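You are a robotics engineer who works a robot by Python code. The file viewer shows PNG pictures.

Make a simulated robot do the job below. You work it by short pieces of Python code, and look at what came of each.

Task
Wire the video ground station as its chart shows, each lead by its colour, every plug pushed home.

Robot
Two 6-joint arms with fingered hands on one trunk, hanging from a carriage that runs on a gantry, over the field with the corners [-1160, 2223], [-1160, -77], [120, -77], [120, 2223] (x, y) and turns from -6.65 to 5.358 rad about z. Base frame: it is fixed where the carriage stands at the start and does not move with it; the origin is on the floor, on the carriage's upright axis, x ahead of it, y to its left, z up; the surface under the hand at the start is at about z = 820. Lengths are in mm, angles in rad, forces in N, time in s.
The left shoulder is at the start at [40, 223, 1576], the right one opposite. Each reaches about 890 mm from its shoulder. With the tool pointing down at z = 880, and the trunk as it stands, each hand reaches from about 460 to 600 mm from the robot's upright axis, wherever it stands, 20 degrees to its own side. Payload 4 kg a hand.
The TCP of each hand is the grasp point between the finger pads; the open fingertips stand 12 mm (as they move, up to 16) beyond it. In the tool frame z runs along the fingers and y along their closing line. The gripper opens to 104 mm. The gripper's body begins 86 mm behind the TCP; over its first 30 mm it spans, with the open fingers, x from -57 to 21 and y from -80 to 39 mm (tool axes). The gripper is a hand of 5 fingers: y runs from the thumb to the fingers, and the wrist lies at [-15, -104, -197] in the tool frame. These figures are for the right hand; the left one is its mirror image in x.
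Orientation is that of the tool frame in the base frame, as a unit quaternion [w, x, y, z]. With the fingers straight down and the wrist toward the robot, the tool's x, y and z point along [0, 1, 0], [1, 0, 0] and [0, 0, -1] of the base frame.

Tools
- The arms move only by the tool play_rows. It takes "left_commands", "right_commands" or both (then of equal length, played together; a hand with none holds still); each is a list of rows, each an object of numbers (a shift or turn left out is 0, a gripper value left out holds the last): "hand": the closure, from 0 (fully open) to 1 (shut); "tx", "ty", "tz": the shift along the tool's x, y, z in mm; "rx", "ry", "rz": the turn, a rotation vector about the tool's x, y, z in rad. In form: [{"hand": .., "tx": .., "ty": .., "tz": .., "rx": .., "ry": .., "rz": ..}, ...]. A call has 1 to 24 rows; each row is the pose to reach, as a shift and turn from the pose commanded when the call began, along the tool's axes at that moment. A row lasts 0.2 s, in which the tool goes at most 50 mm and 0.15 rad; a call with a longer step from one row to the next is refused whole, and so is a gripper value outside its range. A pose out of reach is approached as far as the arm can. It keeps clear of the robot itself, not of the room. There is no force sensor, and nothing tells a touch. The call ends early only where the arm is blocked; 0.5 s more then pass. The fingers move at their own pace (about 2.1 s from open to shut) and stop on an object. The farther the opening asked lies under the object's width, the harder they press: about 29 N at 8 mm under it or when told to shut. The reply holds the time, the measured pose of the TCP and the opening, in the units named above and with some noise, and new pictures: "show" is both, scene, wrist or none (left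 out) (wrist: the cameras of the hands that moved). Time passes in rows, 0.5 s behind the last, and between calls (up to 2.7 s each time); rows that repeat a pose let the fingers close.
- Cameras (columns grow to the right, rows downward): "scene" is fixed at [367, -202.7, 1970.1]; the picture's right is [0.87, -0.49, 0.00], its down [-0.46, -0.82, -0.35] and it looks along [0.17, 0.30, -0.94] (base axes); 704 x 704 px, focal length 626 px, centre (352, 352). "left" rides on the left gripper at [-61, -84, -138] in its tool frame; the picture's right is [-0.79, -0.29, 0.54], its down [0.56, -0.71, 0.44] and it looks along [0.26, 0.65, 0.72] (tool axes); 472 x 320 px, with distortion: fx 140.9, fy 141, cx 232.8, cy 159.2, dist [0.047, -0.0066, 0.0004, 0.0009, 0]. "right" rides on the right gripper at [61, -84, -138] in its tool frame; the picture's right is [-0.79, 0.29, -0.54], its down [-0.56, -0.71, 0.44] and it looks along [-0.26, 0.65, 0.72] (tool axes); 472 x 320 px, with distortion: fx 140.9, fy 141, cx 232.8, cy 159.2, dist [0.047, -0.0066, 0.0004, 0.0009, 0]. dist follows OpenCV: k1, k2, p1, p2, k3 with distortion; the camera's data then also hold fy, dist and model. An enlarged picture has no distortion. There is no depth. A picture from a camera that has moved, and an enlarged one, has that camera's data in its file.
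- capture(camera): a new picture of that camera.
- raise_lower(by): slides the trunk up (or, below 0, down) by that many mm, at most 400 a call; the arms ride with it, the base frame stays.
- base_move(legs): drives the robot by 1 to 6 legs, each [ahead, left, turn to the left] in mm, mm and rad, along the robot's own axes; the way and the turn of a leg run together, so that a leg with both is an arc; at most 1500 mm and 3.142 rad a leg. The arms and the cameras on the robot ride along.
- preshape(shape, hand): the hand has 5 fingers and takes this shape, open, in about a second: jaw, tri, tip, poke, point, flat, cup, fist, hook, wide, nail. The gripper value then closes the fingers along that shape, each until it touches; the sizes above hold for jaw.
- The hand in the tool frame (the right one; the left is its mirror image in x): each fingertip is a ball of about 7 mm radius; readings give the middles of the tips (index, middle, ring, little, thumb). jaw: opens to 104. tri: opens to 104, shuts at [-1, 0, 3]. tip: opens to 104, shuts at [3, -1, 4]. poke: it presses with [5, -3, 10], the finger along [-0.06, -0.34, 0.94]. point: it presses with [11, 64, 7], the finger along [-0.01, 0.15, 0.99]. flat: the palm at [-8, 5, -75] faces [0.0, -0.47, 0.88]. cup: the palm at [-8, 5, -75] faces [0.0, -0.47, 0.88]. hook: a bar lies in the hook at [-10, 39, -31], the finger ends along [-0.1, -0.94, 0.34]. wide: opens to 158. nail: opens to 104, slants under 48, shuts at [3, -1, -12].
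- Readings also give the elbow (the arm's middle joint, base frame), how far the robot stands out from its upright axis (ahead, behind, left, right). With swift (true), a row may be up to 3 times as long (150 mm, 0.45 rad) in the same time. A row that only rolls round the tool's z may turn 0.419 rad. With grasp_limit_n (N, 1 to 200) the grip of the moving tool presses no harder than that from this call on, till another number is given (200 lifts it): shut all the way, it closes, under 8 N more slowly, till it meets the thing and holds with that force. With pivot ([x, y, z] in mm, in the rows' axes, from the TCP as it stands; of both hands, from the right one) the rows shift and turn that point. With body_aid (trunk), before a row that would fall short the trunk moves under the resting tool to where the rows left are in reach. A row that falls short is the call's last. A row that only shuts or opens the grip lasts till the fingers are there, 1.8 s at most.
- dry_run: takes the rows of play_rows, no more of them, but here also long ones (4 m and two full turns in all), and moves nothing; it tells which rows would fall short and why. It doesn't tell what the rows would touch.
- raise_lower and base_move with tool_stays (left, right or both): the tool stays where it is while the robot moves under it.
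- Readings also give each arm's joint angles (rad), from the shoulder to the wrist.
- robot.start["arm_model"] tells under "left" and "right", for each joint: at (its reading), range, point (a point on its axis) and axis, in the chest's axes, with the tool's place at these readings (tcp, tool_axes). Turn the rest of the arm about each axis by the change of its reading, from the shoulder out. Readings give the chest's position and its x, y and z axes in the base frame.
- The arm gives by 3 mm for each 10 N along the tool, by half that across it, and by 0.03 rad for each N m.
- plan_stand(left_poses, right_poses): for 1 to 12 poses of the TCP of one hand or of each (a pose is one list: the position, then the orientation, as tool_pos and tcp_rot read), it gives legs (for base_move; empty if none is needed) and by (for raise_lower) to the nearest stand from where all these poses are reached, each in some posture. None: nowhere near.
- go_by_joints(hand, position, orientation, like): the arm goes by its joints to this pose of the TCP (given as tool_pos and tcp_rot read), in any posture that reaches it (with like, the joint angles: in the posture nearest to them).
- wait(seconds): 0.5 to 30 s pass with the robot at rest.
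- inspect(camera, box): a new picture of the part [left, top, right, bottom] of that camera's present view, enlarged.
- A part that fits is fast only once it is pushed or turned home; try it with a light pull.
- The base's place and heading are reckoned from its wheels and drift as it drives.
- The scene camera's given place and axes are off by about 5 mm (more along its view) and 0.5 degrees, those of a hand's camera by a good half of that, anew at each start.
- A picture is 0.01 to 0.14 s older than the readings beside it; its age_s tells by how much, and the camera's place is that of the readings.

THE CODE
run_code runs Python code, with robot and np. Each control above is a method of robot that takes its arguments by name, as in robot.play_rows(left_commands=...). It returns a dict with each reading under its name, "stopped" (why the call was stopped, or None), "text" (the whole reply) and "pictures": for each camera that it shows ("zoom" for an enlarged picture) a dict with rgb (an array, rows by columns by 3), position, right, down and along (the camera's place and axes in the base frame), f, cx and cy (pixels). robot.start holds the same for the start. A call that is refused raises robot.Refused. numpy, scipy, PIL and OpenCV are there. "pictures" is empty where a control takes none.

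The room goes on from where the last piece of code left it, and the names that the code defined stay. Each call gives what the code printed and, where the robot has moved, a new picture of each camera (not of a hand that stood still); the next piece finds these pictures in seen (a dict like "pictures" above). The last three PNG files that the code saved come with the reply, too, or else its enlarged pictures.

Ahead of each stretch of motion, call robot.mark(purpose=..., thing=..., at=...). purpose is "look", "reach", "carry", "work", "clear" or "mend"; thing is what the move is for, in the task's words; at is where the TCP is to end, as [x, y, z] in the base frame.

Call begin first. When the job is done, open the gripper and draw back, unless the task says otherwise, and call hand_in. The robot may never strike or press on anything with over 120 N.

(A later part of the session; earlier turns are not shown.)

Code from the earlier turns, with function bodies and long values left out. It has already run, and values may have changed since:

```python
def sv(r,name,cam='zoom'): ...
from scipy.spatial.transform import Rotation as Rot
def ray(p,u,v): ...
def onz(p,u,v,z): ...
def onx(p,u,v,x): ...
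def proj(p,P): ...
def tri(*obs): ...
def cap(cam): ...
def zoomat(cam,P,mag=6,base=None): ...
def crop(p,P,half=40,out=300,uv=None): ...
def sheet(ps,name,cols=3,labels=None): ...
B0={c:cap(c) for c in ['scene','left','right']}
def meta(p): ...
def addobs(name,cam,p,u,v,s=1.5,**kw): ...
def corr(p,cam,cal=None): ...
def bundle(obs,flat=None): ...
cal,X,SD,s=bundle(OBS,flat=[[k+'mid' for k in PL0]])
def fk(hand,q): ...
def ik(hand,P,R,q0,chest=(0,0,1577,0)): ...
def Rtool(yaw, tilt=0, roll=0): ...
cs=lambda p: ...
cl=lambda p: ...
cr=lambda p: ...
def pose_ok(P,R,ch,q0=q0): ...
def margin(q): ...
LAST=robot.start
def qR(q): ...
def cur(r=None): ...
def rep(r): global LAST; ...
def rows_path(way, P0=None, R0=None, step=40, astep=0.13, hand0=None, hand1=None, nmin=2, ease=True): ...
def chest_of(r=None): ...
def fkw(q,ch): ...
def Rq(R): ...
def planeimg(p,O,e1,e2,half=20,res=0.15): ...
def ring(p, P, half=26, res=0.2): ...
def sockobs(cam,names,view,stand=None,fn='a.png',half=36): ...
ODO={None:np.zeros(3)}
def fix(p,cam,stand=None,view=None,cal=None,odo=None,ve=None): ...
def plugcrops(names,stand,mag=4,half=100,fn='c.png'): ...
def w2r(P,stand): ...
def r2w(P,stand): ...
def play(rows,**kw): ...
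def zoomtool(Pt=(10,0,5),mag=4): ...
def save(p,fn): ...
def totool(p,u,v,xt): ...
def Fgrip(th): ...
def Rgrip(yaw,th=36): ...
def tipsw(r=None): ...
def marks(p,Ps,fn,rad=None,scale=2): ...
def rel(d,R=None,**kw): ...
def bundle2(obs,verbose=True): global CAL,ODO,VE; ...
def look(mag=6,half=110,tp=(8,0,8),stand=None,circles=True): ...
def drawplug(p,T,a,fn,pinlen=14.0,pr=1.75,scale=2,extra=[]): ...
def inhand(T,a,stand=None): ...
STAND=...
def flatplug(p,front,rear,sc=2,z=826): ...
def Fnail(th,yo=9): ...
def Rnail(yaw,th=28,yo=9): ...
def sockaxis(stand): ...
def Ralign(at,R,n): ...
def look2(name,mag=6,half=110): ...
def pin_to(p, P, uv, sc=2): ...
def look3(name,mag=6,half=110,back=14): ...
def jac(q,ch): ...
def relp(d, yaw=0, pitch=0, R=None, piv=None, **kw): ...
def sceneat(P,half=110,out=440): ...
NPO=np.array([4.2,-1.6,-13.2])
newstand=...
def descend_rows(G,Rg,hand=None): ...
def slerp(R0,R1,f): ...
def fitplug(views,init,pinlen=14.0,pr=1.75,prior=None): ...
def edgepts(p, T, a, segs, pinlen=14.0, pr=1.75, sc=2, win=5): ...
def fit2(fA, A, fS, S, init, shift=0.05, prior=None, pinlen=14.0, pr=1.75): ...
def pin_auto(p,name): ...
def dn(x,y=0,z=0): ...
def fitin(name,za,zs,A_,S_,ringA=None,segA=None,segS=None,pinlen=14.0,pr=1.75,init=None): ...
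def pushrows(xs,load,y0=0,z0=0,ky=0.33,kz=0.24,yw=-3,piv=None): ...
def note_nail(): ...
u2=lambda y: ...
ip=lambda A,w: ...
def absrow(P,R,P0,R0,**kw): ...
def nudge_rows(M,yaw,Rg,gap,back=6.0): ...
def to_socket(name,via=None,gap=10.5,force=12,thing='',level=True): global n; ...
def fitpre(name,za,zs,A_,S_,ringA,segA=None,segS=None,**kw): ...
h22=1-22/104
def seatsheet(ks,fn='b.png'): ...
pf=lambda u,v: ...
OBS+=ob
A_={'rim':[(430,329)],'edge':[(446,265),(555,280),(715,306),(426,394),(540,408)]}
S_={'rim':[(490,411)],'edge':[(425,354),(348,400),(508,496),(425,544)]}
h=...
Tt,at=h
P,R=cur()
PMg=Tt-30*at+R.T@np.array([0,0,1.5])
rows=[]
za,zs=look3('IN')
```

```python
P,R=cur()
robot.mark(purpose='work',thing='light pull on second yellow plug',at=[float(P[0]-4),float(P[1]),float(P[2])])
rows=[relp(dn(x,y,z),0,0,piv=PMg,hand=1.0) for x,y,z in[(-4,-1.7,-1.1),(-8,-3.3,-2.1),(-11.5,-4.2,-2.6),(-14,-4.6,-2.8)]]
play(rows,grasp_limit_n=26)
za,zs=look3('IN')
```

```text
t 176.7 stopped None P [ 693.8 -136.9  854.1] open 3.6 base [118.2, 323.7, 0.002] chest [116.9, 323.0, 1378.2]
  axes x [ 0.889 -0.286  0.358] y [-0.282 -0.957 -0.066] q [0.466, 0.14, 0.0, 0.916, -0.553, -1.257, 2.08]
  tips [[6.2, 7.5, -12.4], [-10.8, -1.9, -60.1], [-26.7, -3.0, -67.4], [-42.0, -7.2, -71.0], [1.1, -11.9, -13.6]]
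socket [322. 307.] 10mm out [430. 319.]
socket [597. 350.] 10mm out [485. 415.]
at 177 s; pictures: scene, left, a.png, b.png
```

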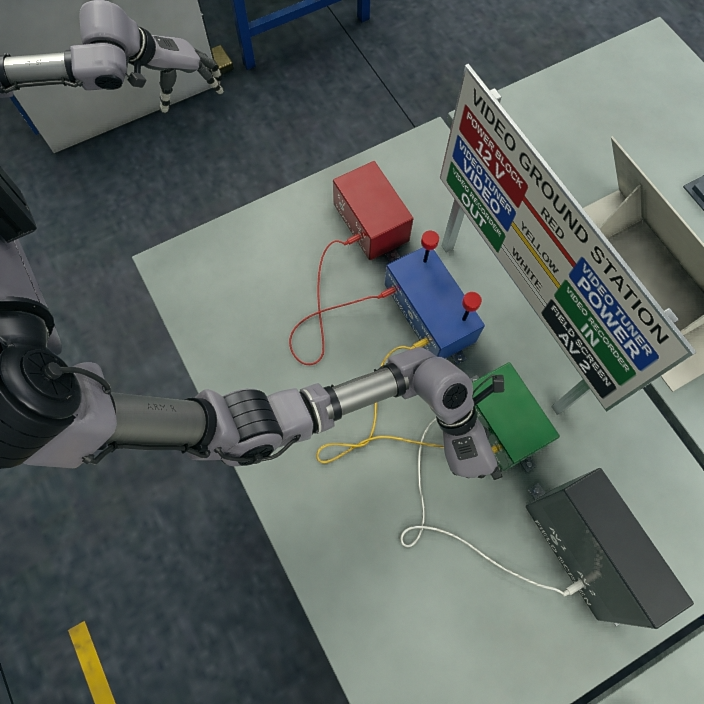

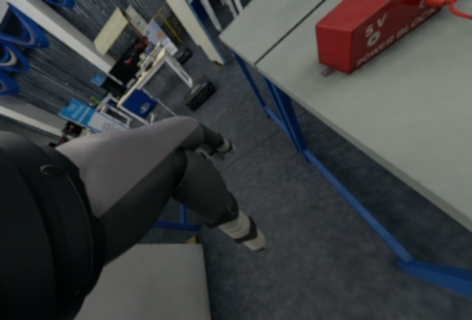

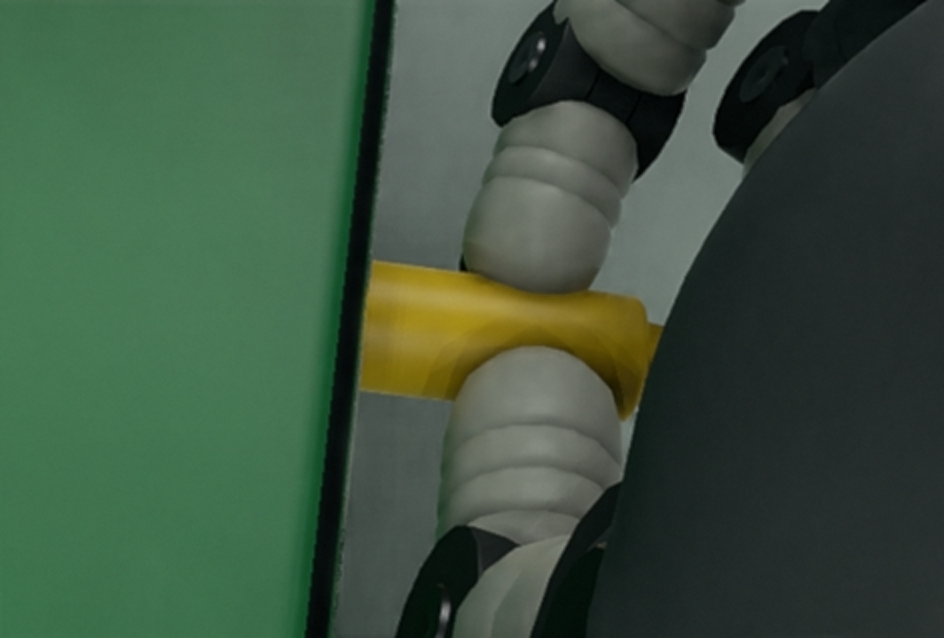

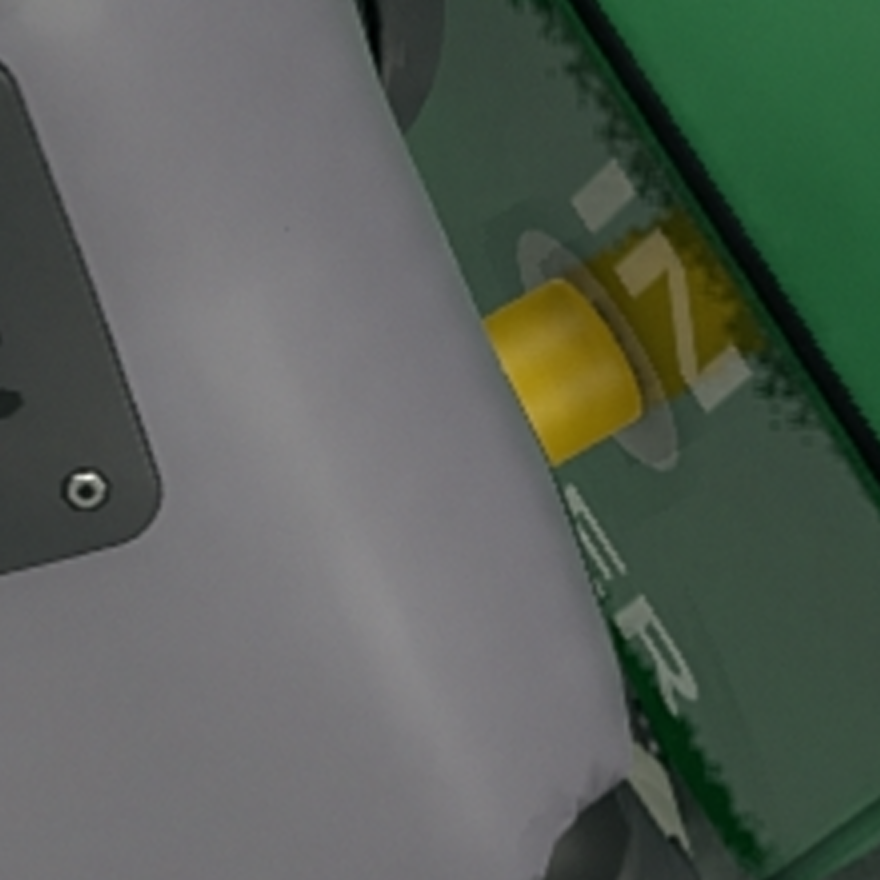

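```python
P,R=cur()
rows=[dict(hand=h22),dict(hand=h22),rel([0,0,8],hand=h22),rel([-1,0,24],hand=h22),rel([-10,0,46],hand=h22),rel([-32,0,68],hand=0.65),rel([-62,0,86],hand=0.48),rel([-95,0,100],hand=0.3),rel([-125,0,108],hand=0.12),rel([-145,0,112],hand=0.0),rel([-152,0,113],hand=0.0)]
dr=robot.dry_run(right_commands=rows)['text'];print(dr)
if 'every row' in dr:
    robot.mark(purpose='clear',thing='second yellow plug in IN',at=[float(P[0]-152),float(P[1]),float(P[2]+113)])
    play(rows,grasp_limit_n=200)
    seatsheet(['12V','POWER','VIDEO','IN','OUT','AV2'])
    zc=zoomat('scene',np.array([850,130,1150]),2.2,cs(B0['scene']));marks(cs(zc),[],'c.png',scale=1.2)
```

```text
every row is in reach
right fingertips at the last pose, as now bent (base frame): [[537.0, -146.0, 980.0], [508.0, -131.0, 1020.0], [491.0, -124.0, 1021.0], [477.0, -116.0, 1019.0], [538.0, -126.0, 981.0]]
t 180.4 stopped None P [ 538.4 -137.9  967.9] open 69.6 base [118.2, 323.7, 0.002] chest [116.4, 323.0, 1378.2]
  axes x [ 0.889 -0.288  0.356] y [-0.283 -0.957 -0.066] q [0.005, 0.281, 0.0, 1.895, -0.386, -1.759, 1.911]
  tips [[8.4, 42.6, 3.8], [-9.9, -3.5, -48.1], [-26.1, -7.0, -56.1], [-41.9, -9.9, -62.2], [0.1, -45.3, 2.2]]
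at 181 s; pictures: scene, right, b.png, c.png
```

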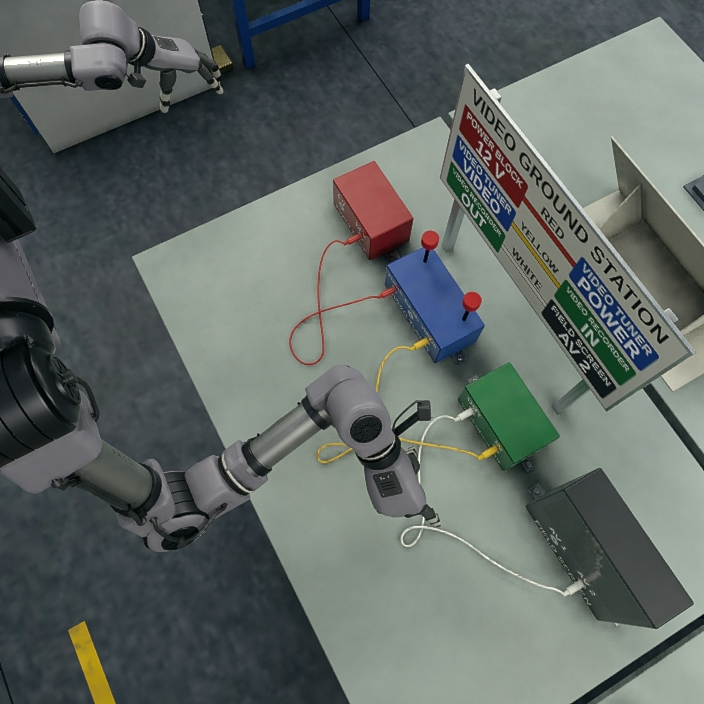

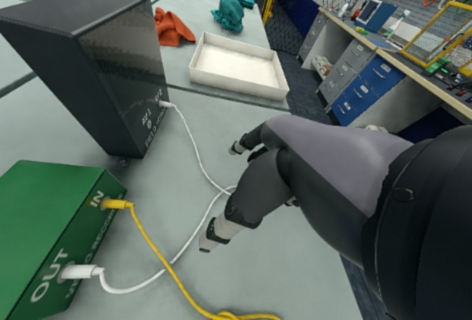

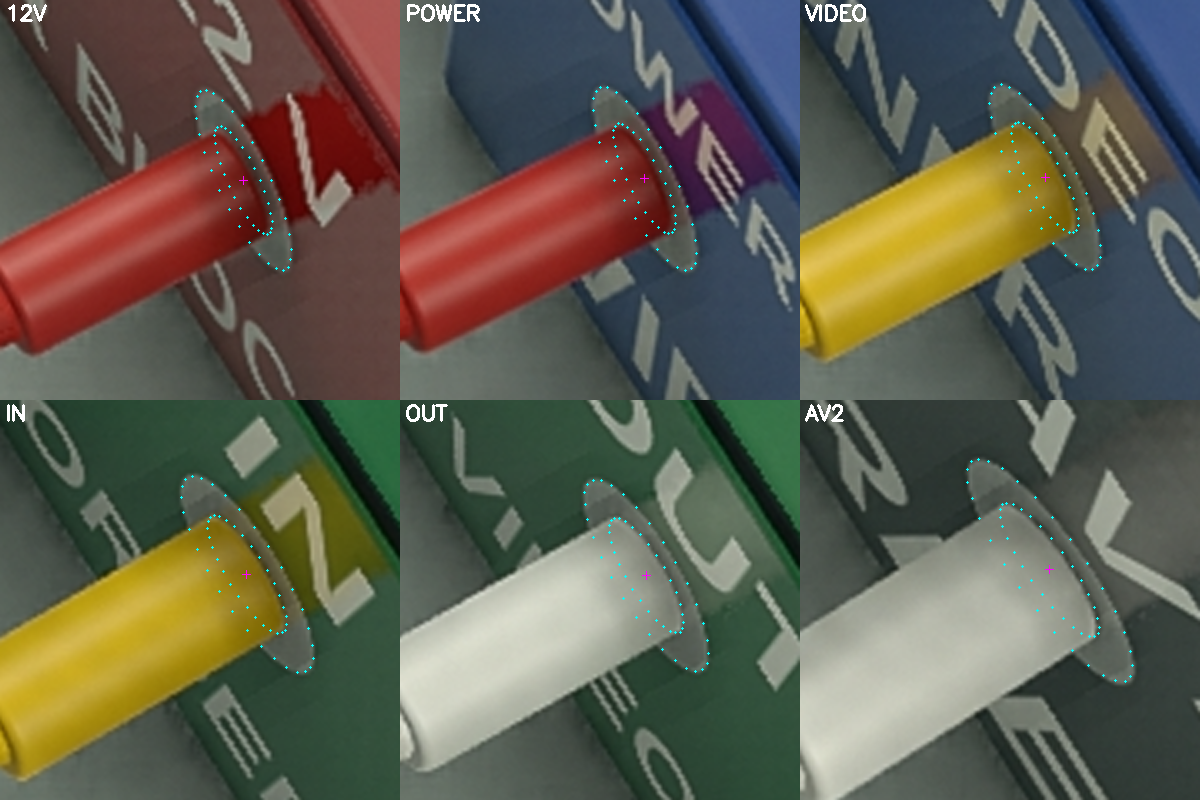

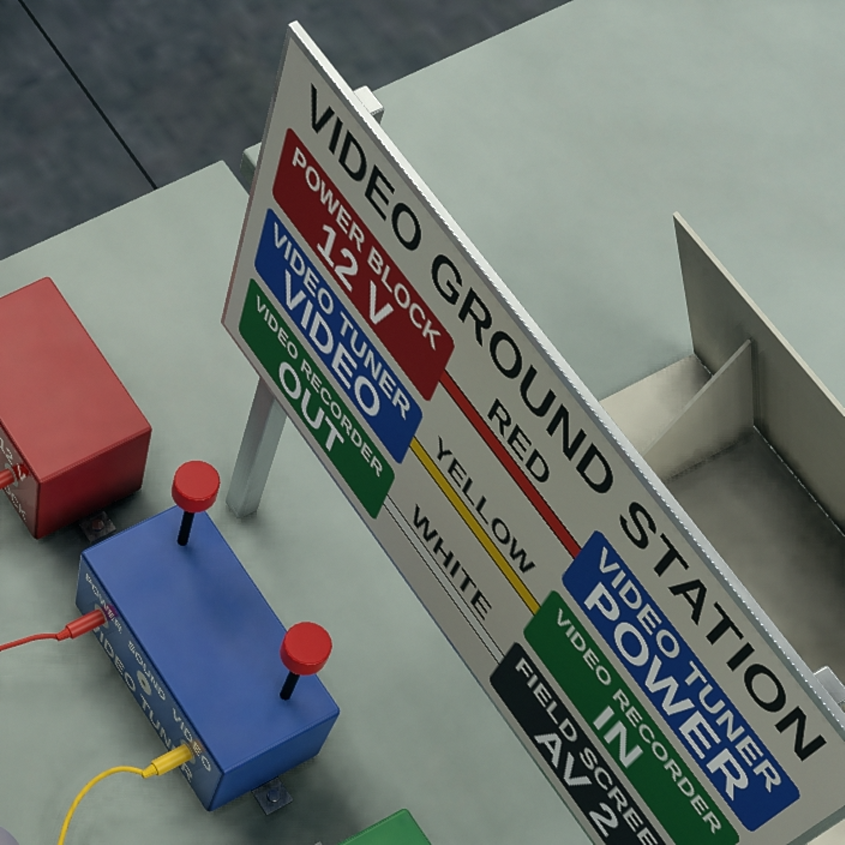

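```python
b=fix(cap('right'),'right',STAND)
ZZ={}
for k,fn in(('IN','a.png'),('OUT','b.png'),('AV2','c.png')):
    C=X[k]-[12,0,0]
    z=zoomat('right',C,6,b)
    f=fix(z,'right',STAND);dist=np.linalg.norm(C-f['position']);half=int(min(150,32*f['f']/dist))
    z=crop(z,None,half,440,uv=proj(f,C));ZZ[k]=(z,sceneat(C))
    drawplug(fix(z,'right',STAND),X[k]+[12.25,0,0],np.array([1.,0,0]),fn)
```

```text
at 181 s; pictures: a.png, b.png, c.png
```

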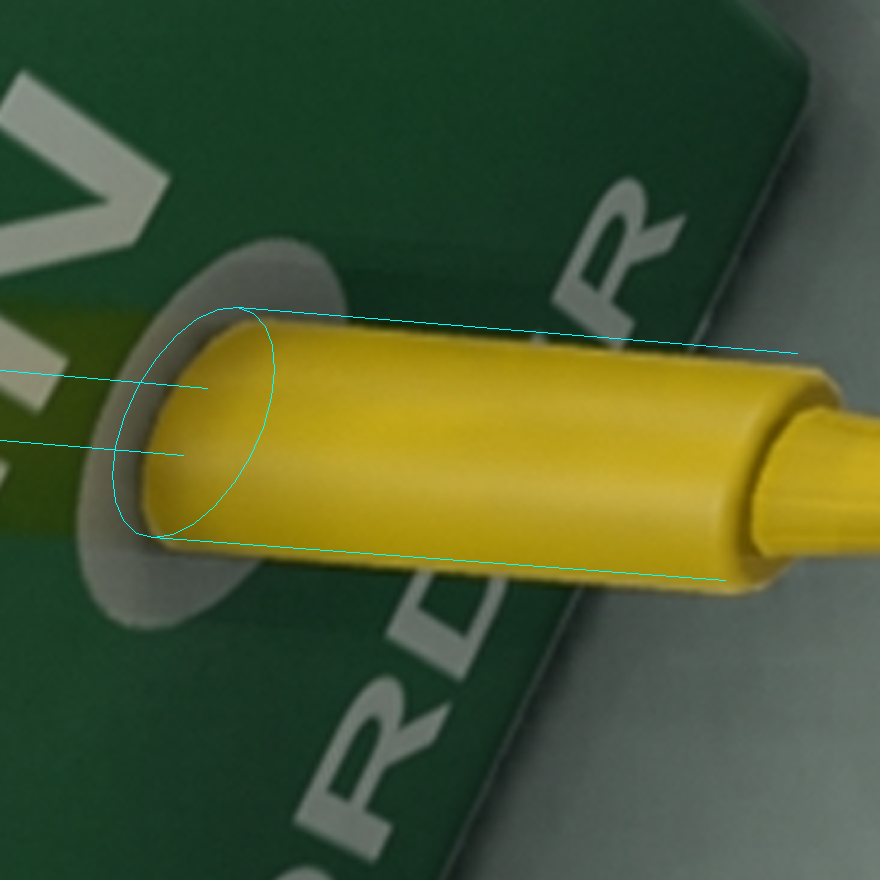

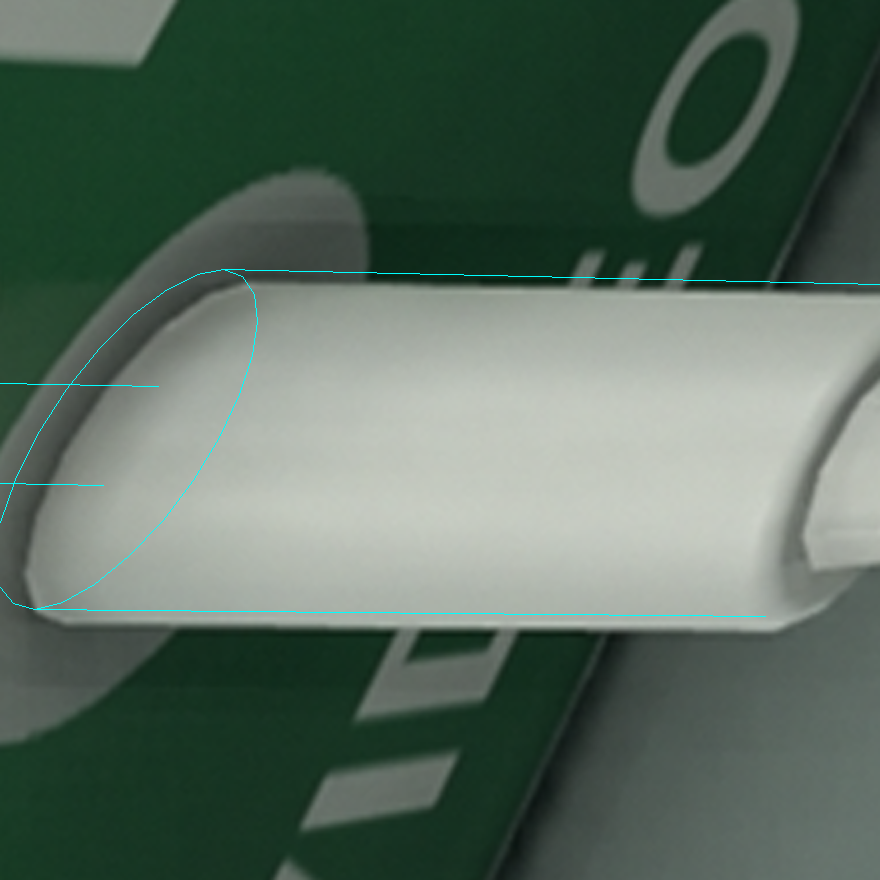

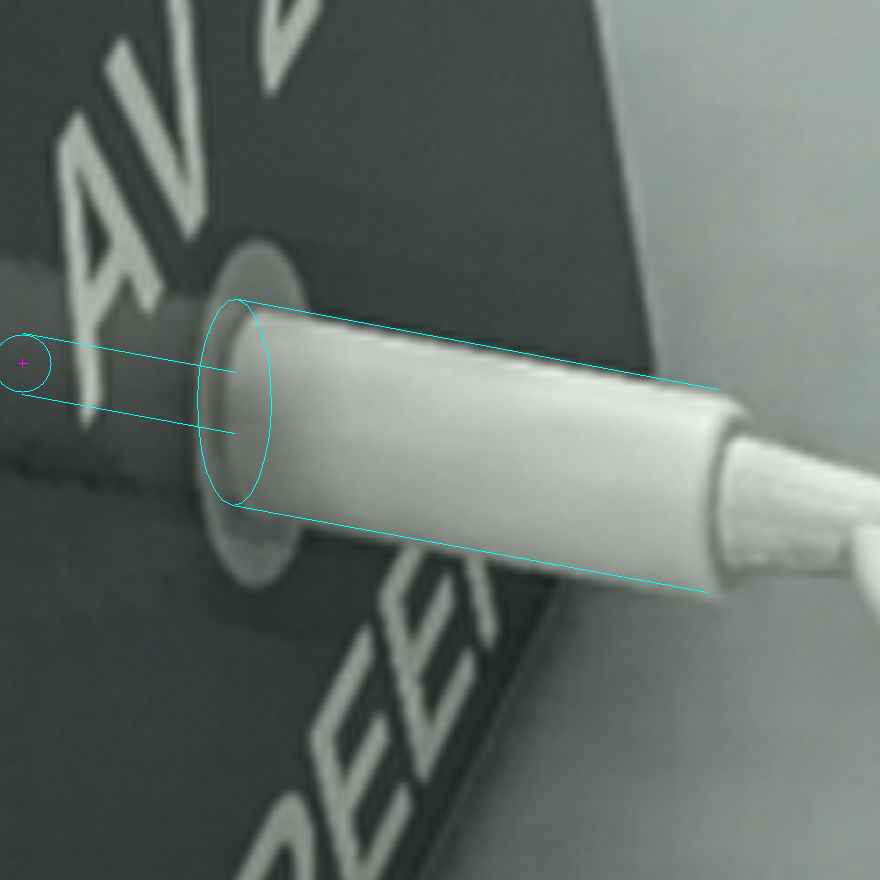

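```python
robot.mark(purpose='mend',thing='red plug in 12 V',at=[692.0,362.0,851.0])
rep(robot.base_move(legs=[[0,400,0]]))
newstand('A8');ODO['A8'][:2]=[0,-1.5]
ob=sockobs('right',['SOUND'],'v_A8',STAND)
Rg=Rnail(0,24,18)
G=w2r(X['12V']+[-19,0,-1.3],STAND)
H=G+[-22,0,52]-Rg@NPO
P,R=cur();print(np.degrees(Rot.from_matrix(R.T@Rg).magnitude()),Rg.round(3))
rows=rows_path([(H,Rg)],step=34,astep=0.12,hand0=0.45,hand1=h22)
print(len(rows),H,robot.dry_run(right_commands=rows)['text'])
```

```text
t 183.8 stopped None P [536.8 261.9 969.2] open 101.9 base [116.2, 723.4, 0.001] chest [115.8, 722.3, 1377.4]
  axes x [ 0.889 -0.288  0.356] y [-0.283 -0.957 -0.066] q [0.007, 0.281, 0.0, 1.894, -0.386, -1.759, 1.909]
  tips [[12.1, 55.7, 4.8], [-9.9, -3.5, -48.1], [-26.1, -7.0, -56.1], [-41.9, -9.9, -62.2], [0.4, -58.7, 2.4]]
SOUND [0.  2.7 2.5] [10.02, 9.99]
2.9659132232184455 [[ 0.869 -0.293  0.399]
 [-0.309 -0.951 -0.025]
 [ 0.387 -0.102 -0.917]]
7 [670.096 363.513 901.854] every row is in reach
right fingertips at the last pose, as now bent (base frame): [[666.0, 307.0, 895.0], [644.0, 372.0, 941.0], [628.0, 380.0, 942.0], [613.0, 388.0, 942.0], [689.0, 420.0, 904.0]]
at 184 s; pictures: scene, right, left, a.png
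```

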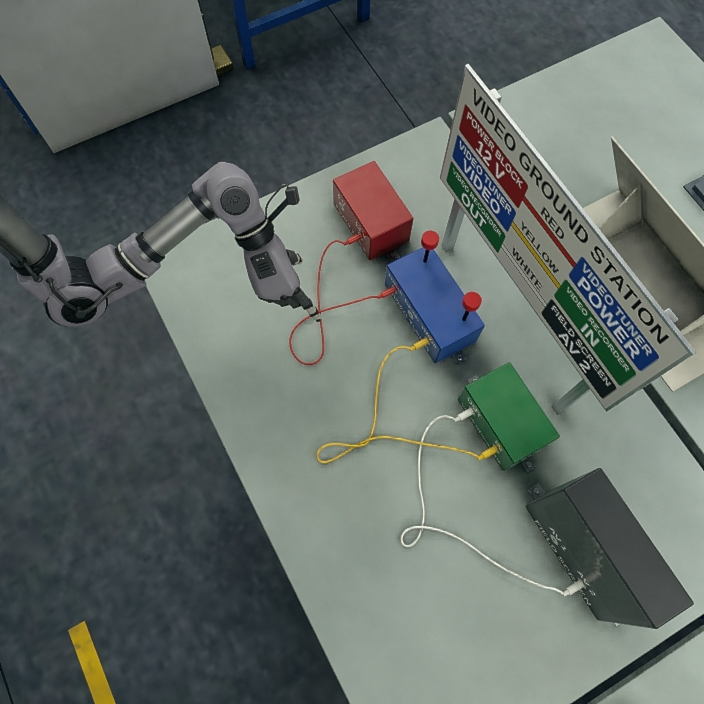

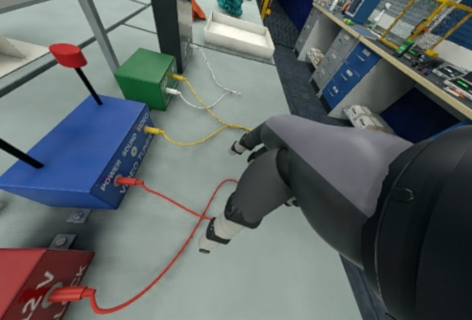

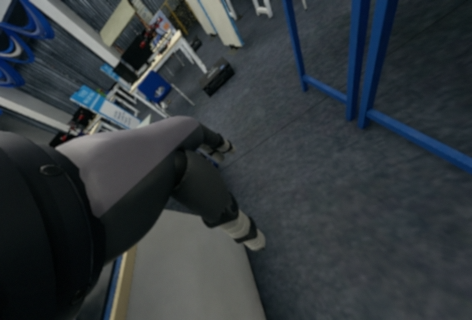

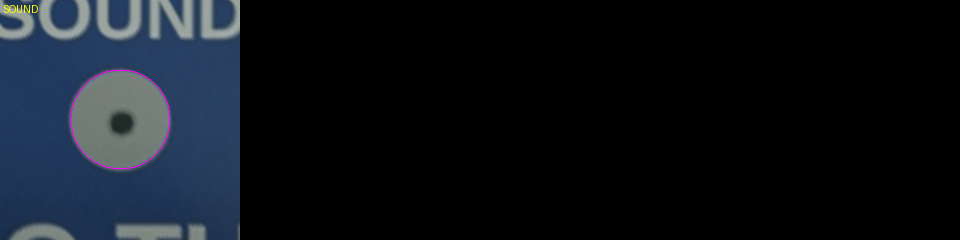

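```python
OBS+=ob;bundle2(OBS)
G=w2r(X['12V']+[-19,0,-1.3],STAND)
H=G+[-14,0,42]-Rg@NPO
P,R=cur()
rows=rows_path([((P+H)/2+[-8,0,14],slerp(R,Rg,0.5)),(H,Rg)],step=26,astep=0.12,hand1=h22)
play(rows,grasp_limit_n=200)
b=fix(cap('right'),'right',STAND);C=X['12V']-[14,0,0]
za=zoomat('right',C,5,b);fA=fix(za,'right',STAND)
a0=np.array([np.cos(0.07),0,np.sin(0.07)])
drawplug(fA,X['12V']+[-0.4,0,0]+6.75*a0,a0,'a.png',9.5,2.75,extra=[r2w(t,STAND) for t in tipsw()[[0,4]]])
zs=sceneat(C+[0,0,20],half=200);marks(cs(zs),[r2w(t,STAND) for t in tipsw()[[0,4]]],'b.png',[7,7])
print(tipsw()[[0,4]].round(1),G)
```

```text
rms 0.39 bad [] tool [-0.3  0.2  0.7  0.3  1.1  0.2 -0.9 -0.4]
CAL {'scene': array([  1.8,   1.2, -13.7,  -2.4,   3.5,  -5.5]), 'left': array([-3.3,  2.8, -1.6, -1.8, -0.3,  0. ]), 'right': array([ 3.6,  3.8,  0.2, -1.3,  0. ,  5.6])} sd right [0.4 0.5 0.6 1.1 2.1 2.4]
ODO {'A1': array([-0.8, -1.8, -0.2]), 'A2': array([ 1.8, -0.3, -1.6]), 'A3': array([ 0.5, -1.5,  1.6]), 'A5': array([-2.3, -3.9,  2.2]), 'A7': array([-2.5, -2.1, -0.2]), 'A8': array([-0.6, -1.7, -1.4]), 'B1': array([-1.7, -2.3, -1.1]), 'C1': array([-0.2,  0.8, -6.9])}
t 186.6 stopped None P [679.9 365.9 891.1] open 23.0 base [116.2, 723.9, 0.001] chest [115.8, 722.6, 1377.4]
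  axes x [ 0.871 -0.306  0.385] y [-0.29  -0.952 -0.099] q [0.37, -0.044, 0.0, 1.203, -0.684, -1.442, 2.077]
  tips [[7.5, 17.6, -12.0], [-9.9, -3.5, -48.1], [-26.1, -7.0, -56.1], [-41.9, -9.9, -62.2], [0.9, -18.7, -13.4]]
[[676.6 347.2 903.3]
 [680.8 383.8 905.6]] [692.094 365.081 863.741]
at 187 s; pictures: scene, right, a.png, b.png
```

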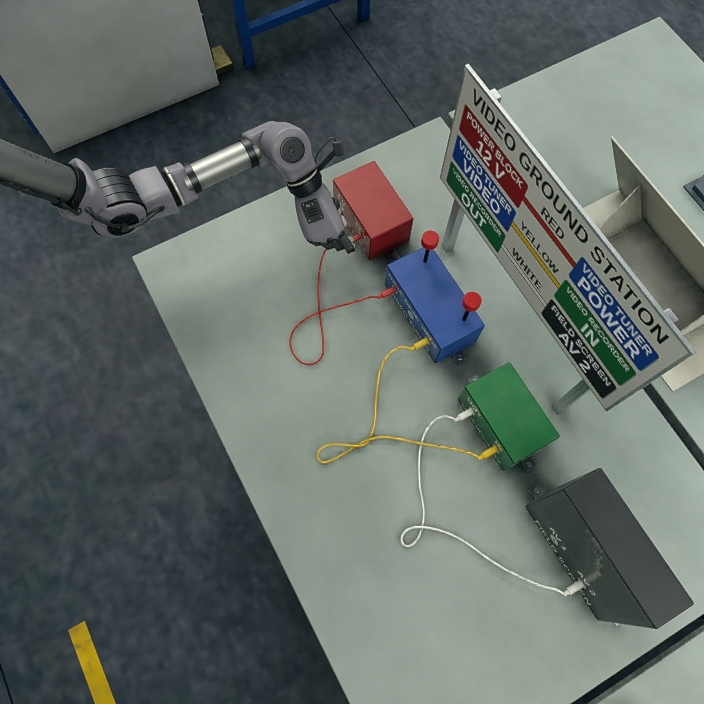

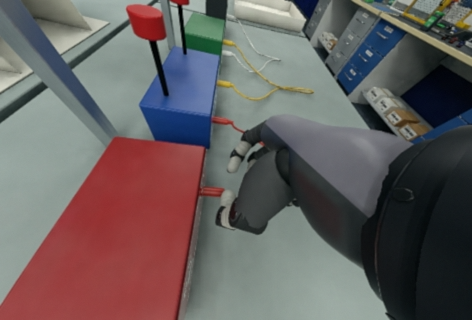

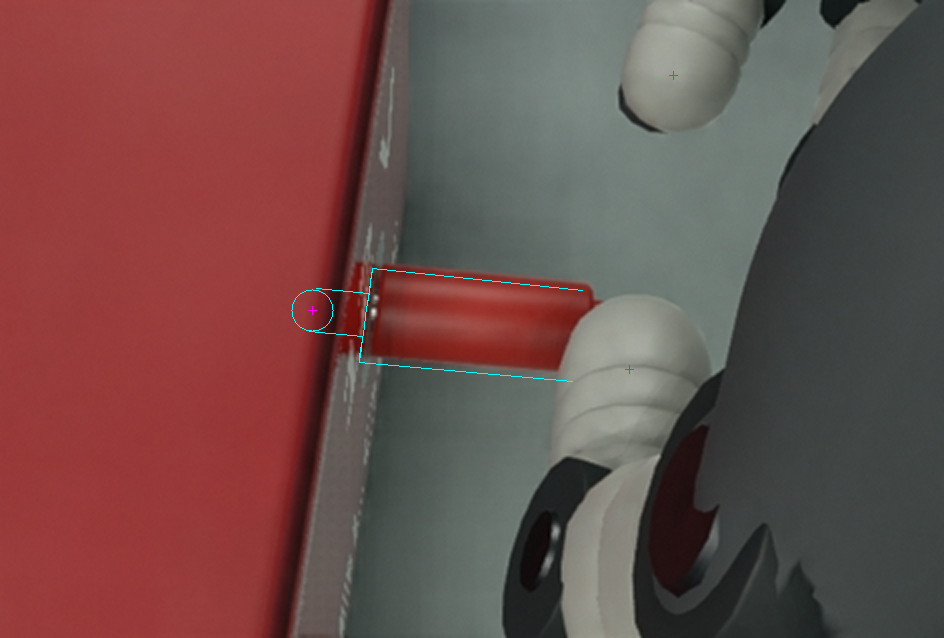

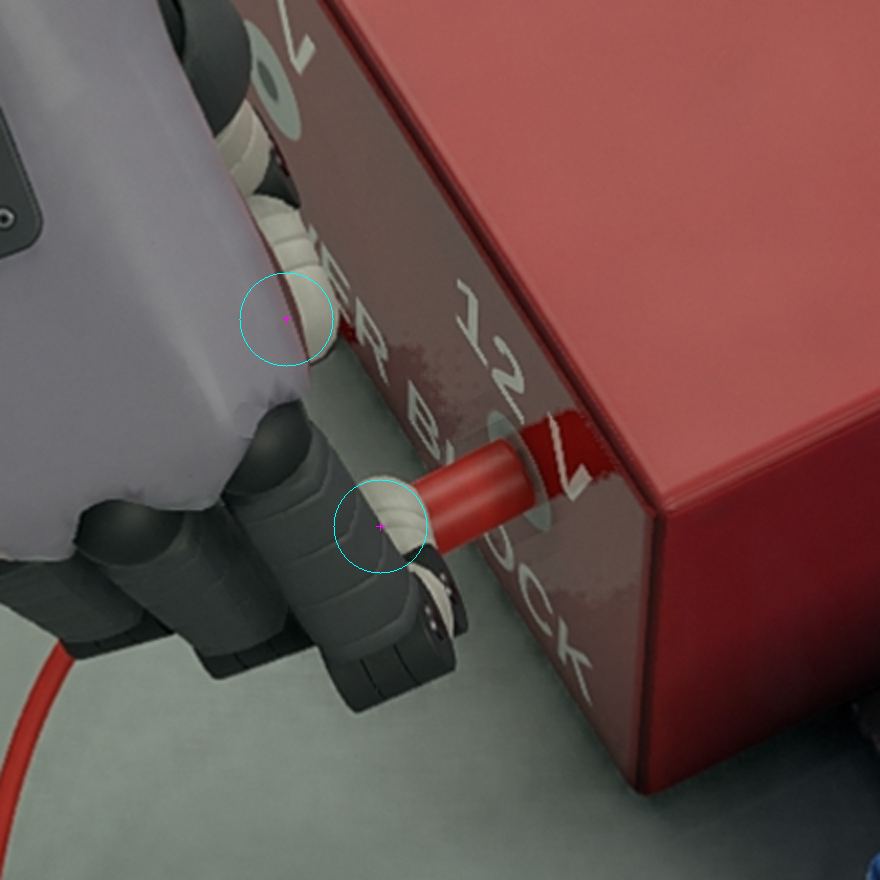

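```python
G2_=G+[-0.9,-1.3,1.0]
P,R=cur();d=G2_-(P+R@NPO)
rows=[rel([d[0]*fx,d[1]*min(1,fx*1.2),d[2]*fz],hand=h22) for fx,fz in((0.45,0.28),(0.85,0.6),(1,0.86),(1,1))]
rows.append(dict(rows[-1],hand=1.0))
play(rows,grasp_limit_n=12)
print(tipsw()[[0,4]].round(1))
za,zs=look3('12V')
```

```text
t 189.4 stopped None P [692.7 361.  851.3] open 5.9 base [116.2, 723.9, 0.001] chest [115.8, 722.6, 1377.4]
  axes x [ 0.871 -0.306  0.385] y [-0.29  -0.952 -0.099] q [0.421, -0.033, 0.0, 0.995, -0.693, -1.316, 2.176]
  tips [[6.1, 6.7, -12.3], [-10.2, -4.1, -53.5], [-26.0, -7.1, -60.4], [-41.2, -9.5, -66.3], [-0.1, -13.7, -13.0]]
[[691.2 353.1 864.3]
 [691.4 374.4 864.5]]
socket [321. 310.] 10mm out [429. 319.]
socket [584. 371.] 10mm out [482. 421.]
at 189 s; pictures: scene, right, a.png, b.png
```

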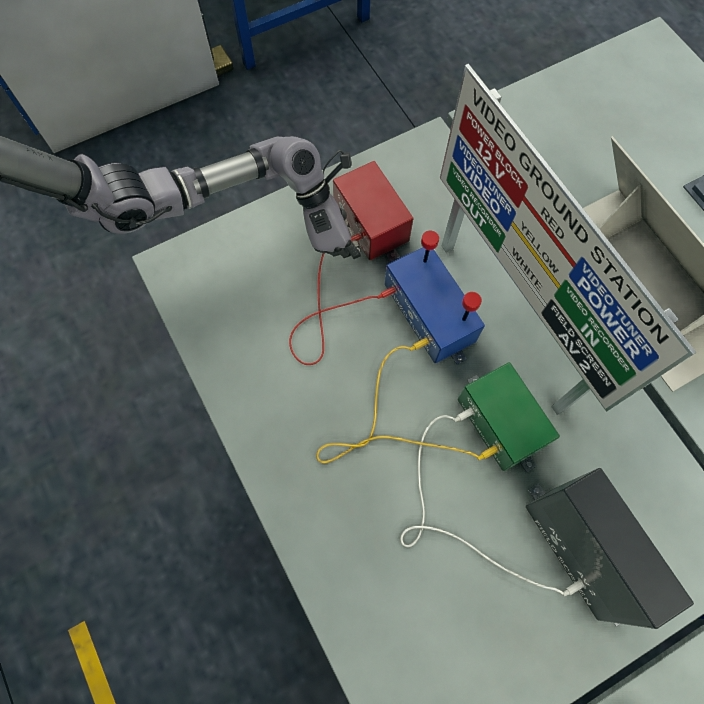

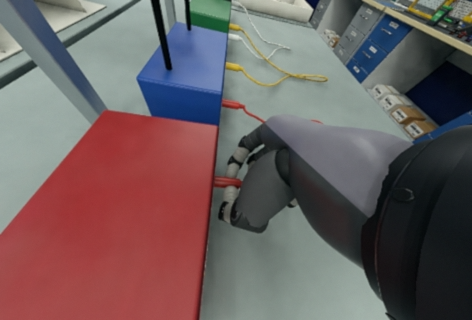

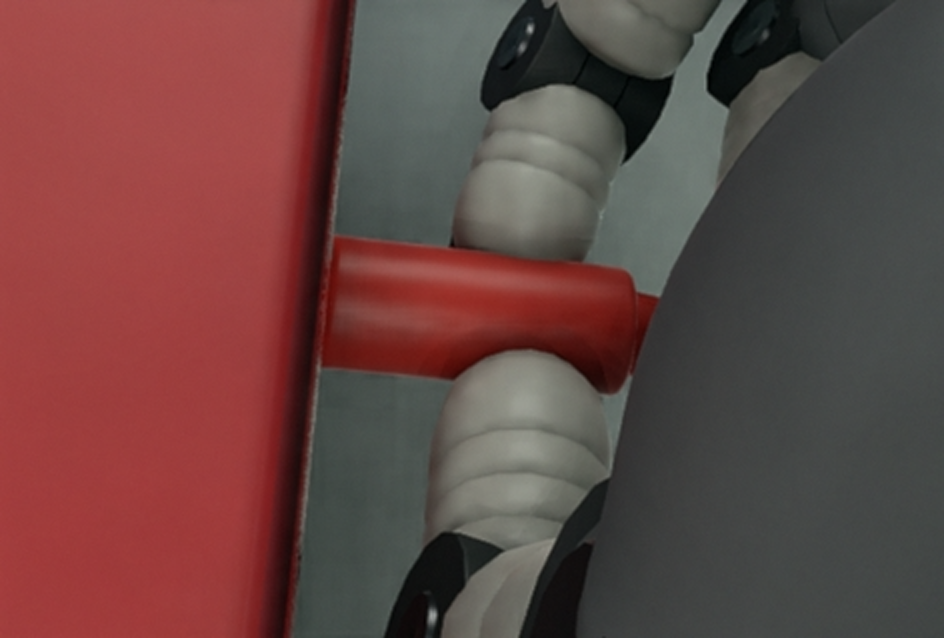

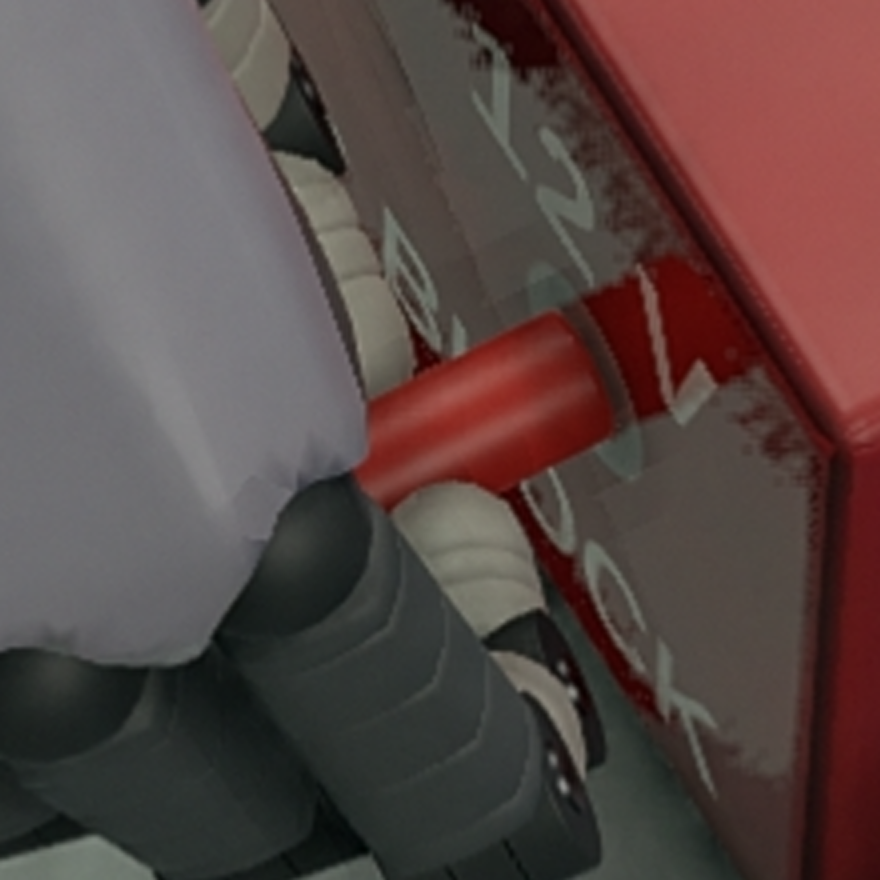

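```python
n=sockaxis(STAND);P,R=cur();PMg=np.array(LAST['right_fingertips'])[[0,4]].mean(0)
robot.mark(purpose='mend',thing='press red plug home in 12 V',at=[float(P[0]+3),float(P[1]),float(P[2])])
rows=[relp(dn(x,0.45*x,0.3*x),0,0,piv=PMg,hand=1.0) for x in(1,3,5.5,8,10)]
play(rows,grasp_limit_n=26)
za,zs=look3('12V')
```

```text
t 190.9 stopped None P [695.2 362.2 851.6] open 4.8 base [116.1, 723.8, 0.001] chest [114.7, 722.0, 1378.0]
  axes x [ 0.87  -0.314  0.381] y [-0.3   -0.949 -0.098] q [0.443, -0.037, 0.0, 0.965, -0.696, -1.318, 2.194]
  tips [[6.8, 6.7, -11.4], [-9.7, -2.8, -58.0], [-27.2, -5.1, -65.2], [-43.7, -6.7, -71.2], [-2.2, -10.4, -14.2]]
socket [317. 313.] 10mm out [429. 321.]
socket [584. 371.] 10mm out [482. 421.]
at 191 s; pictures: scene, a.png, b.png
```

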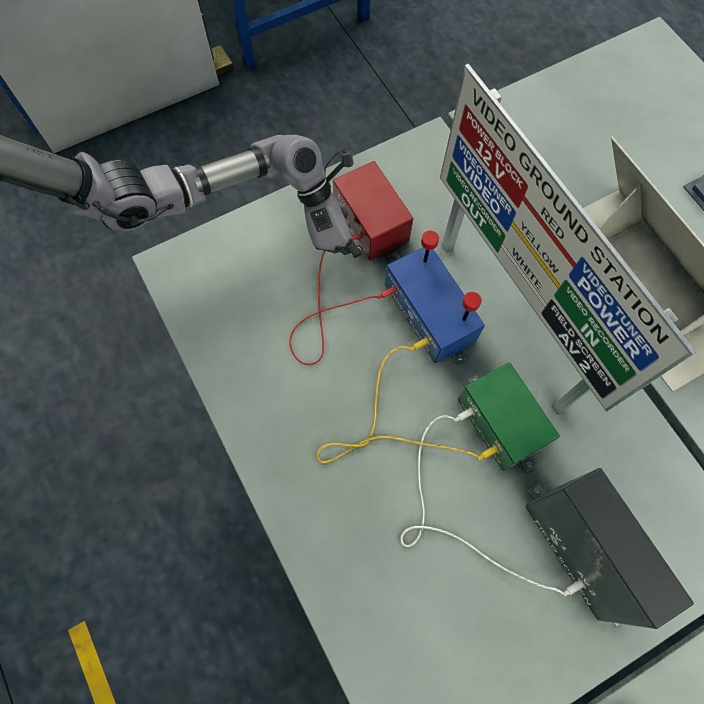

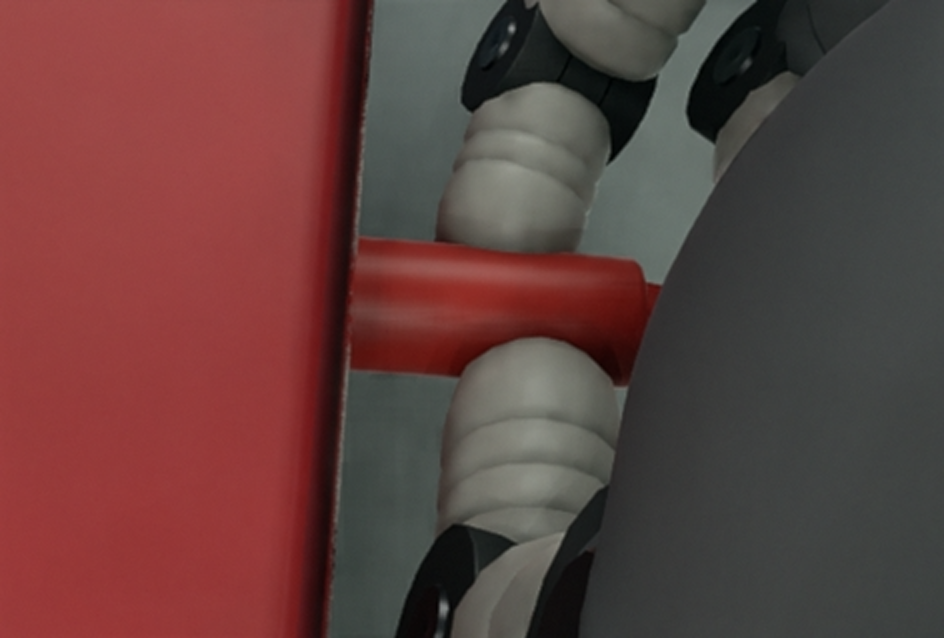

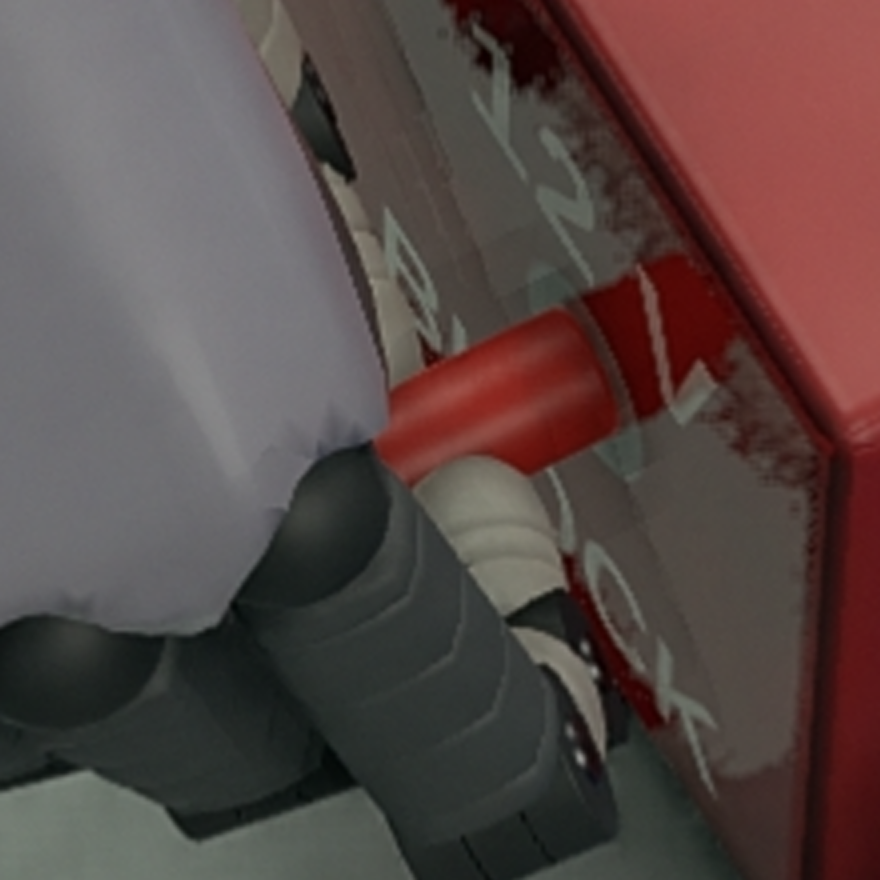

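```python
P,R=cur()
robot.mark(purpose='work',thing='light pull on red plug in 12 V',at=[float(P[0]-4),float(P[1]),float(P[2])])
rows=[relp(dn(x,y,z),0,0,piv=PMg,hand=1.0) for x,y,z in[(-4,-1.7,-1.1),(-8,-3.3,-2.2),(-11.5,-4.5,-2.9),(-14,-5.2,-3.3)]]
play(rows,grasp_limit_n=26)
za,zs=look3('12V')
```

```text
t 192.2 stopped None P [692.3 360.5 851.1] open 4.2 base [116.3, 723.9, 0.001] chest [115.0, 724.9, 1377.8]
  axes x [ 0.867 -0.31   0.391] y [-0.293 -0.95  -0.105] q [0.414, -0.031, 0.0, 1.004, -0.691, -1.316, 2.182]
  tips [[6.3, 6.9, -11.7], [-9.7, -2.8, -58.0], [-27.2, -5.1, -65.2], [-43.7, -6.7, -71.2], [-0.5, -11.7, -14.3]]
socket [314. 310.] 10mm out [427. 318.]
socket [584. 371.] 10mm out [482. 421.]
at 192 s; pictures: scene, left, a.png, b.png
```

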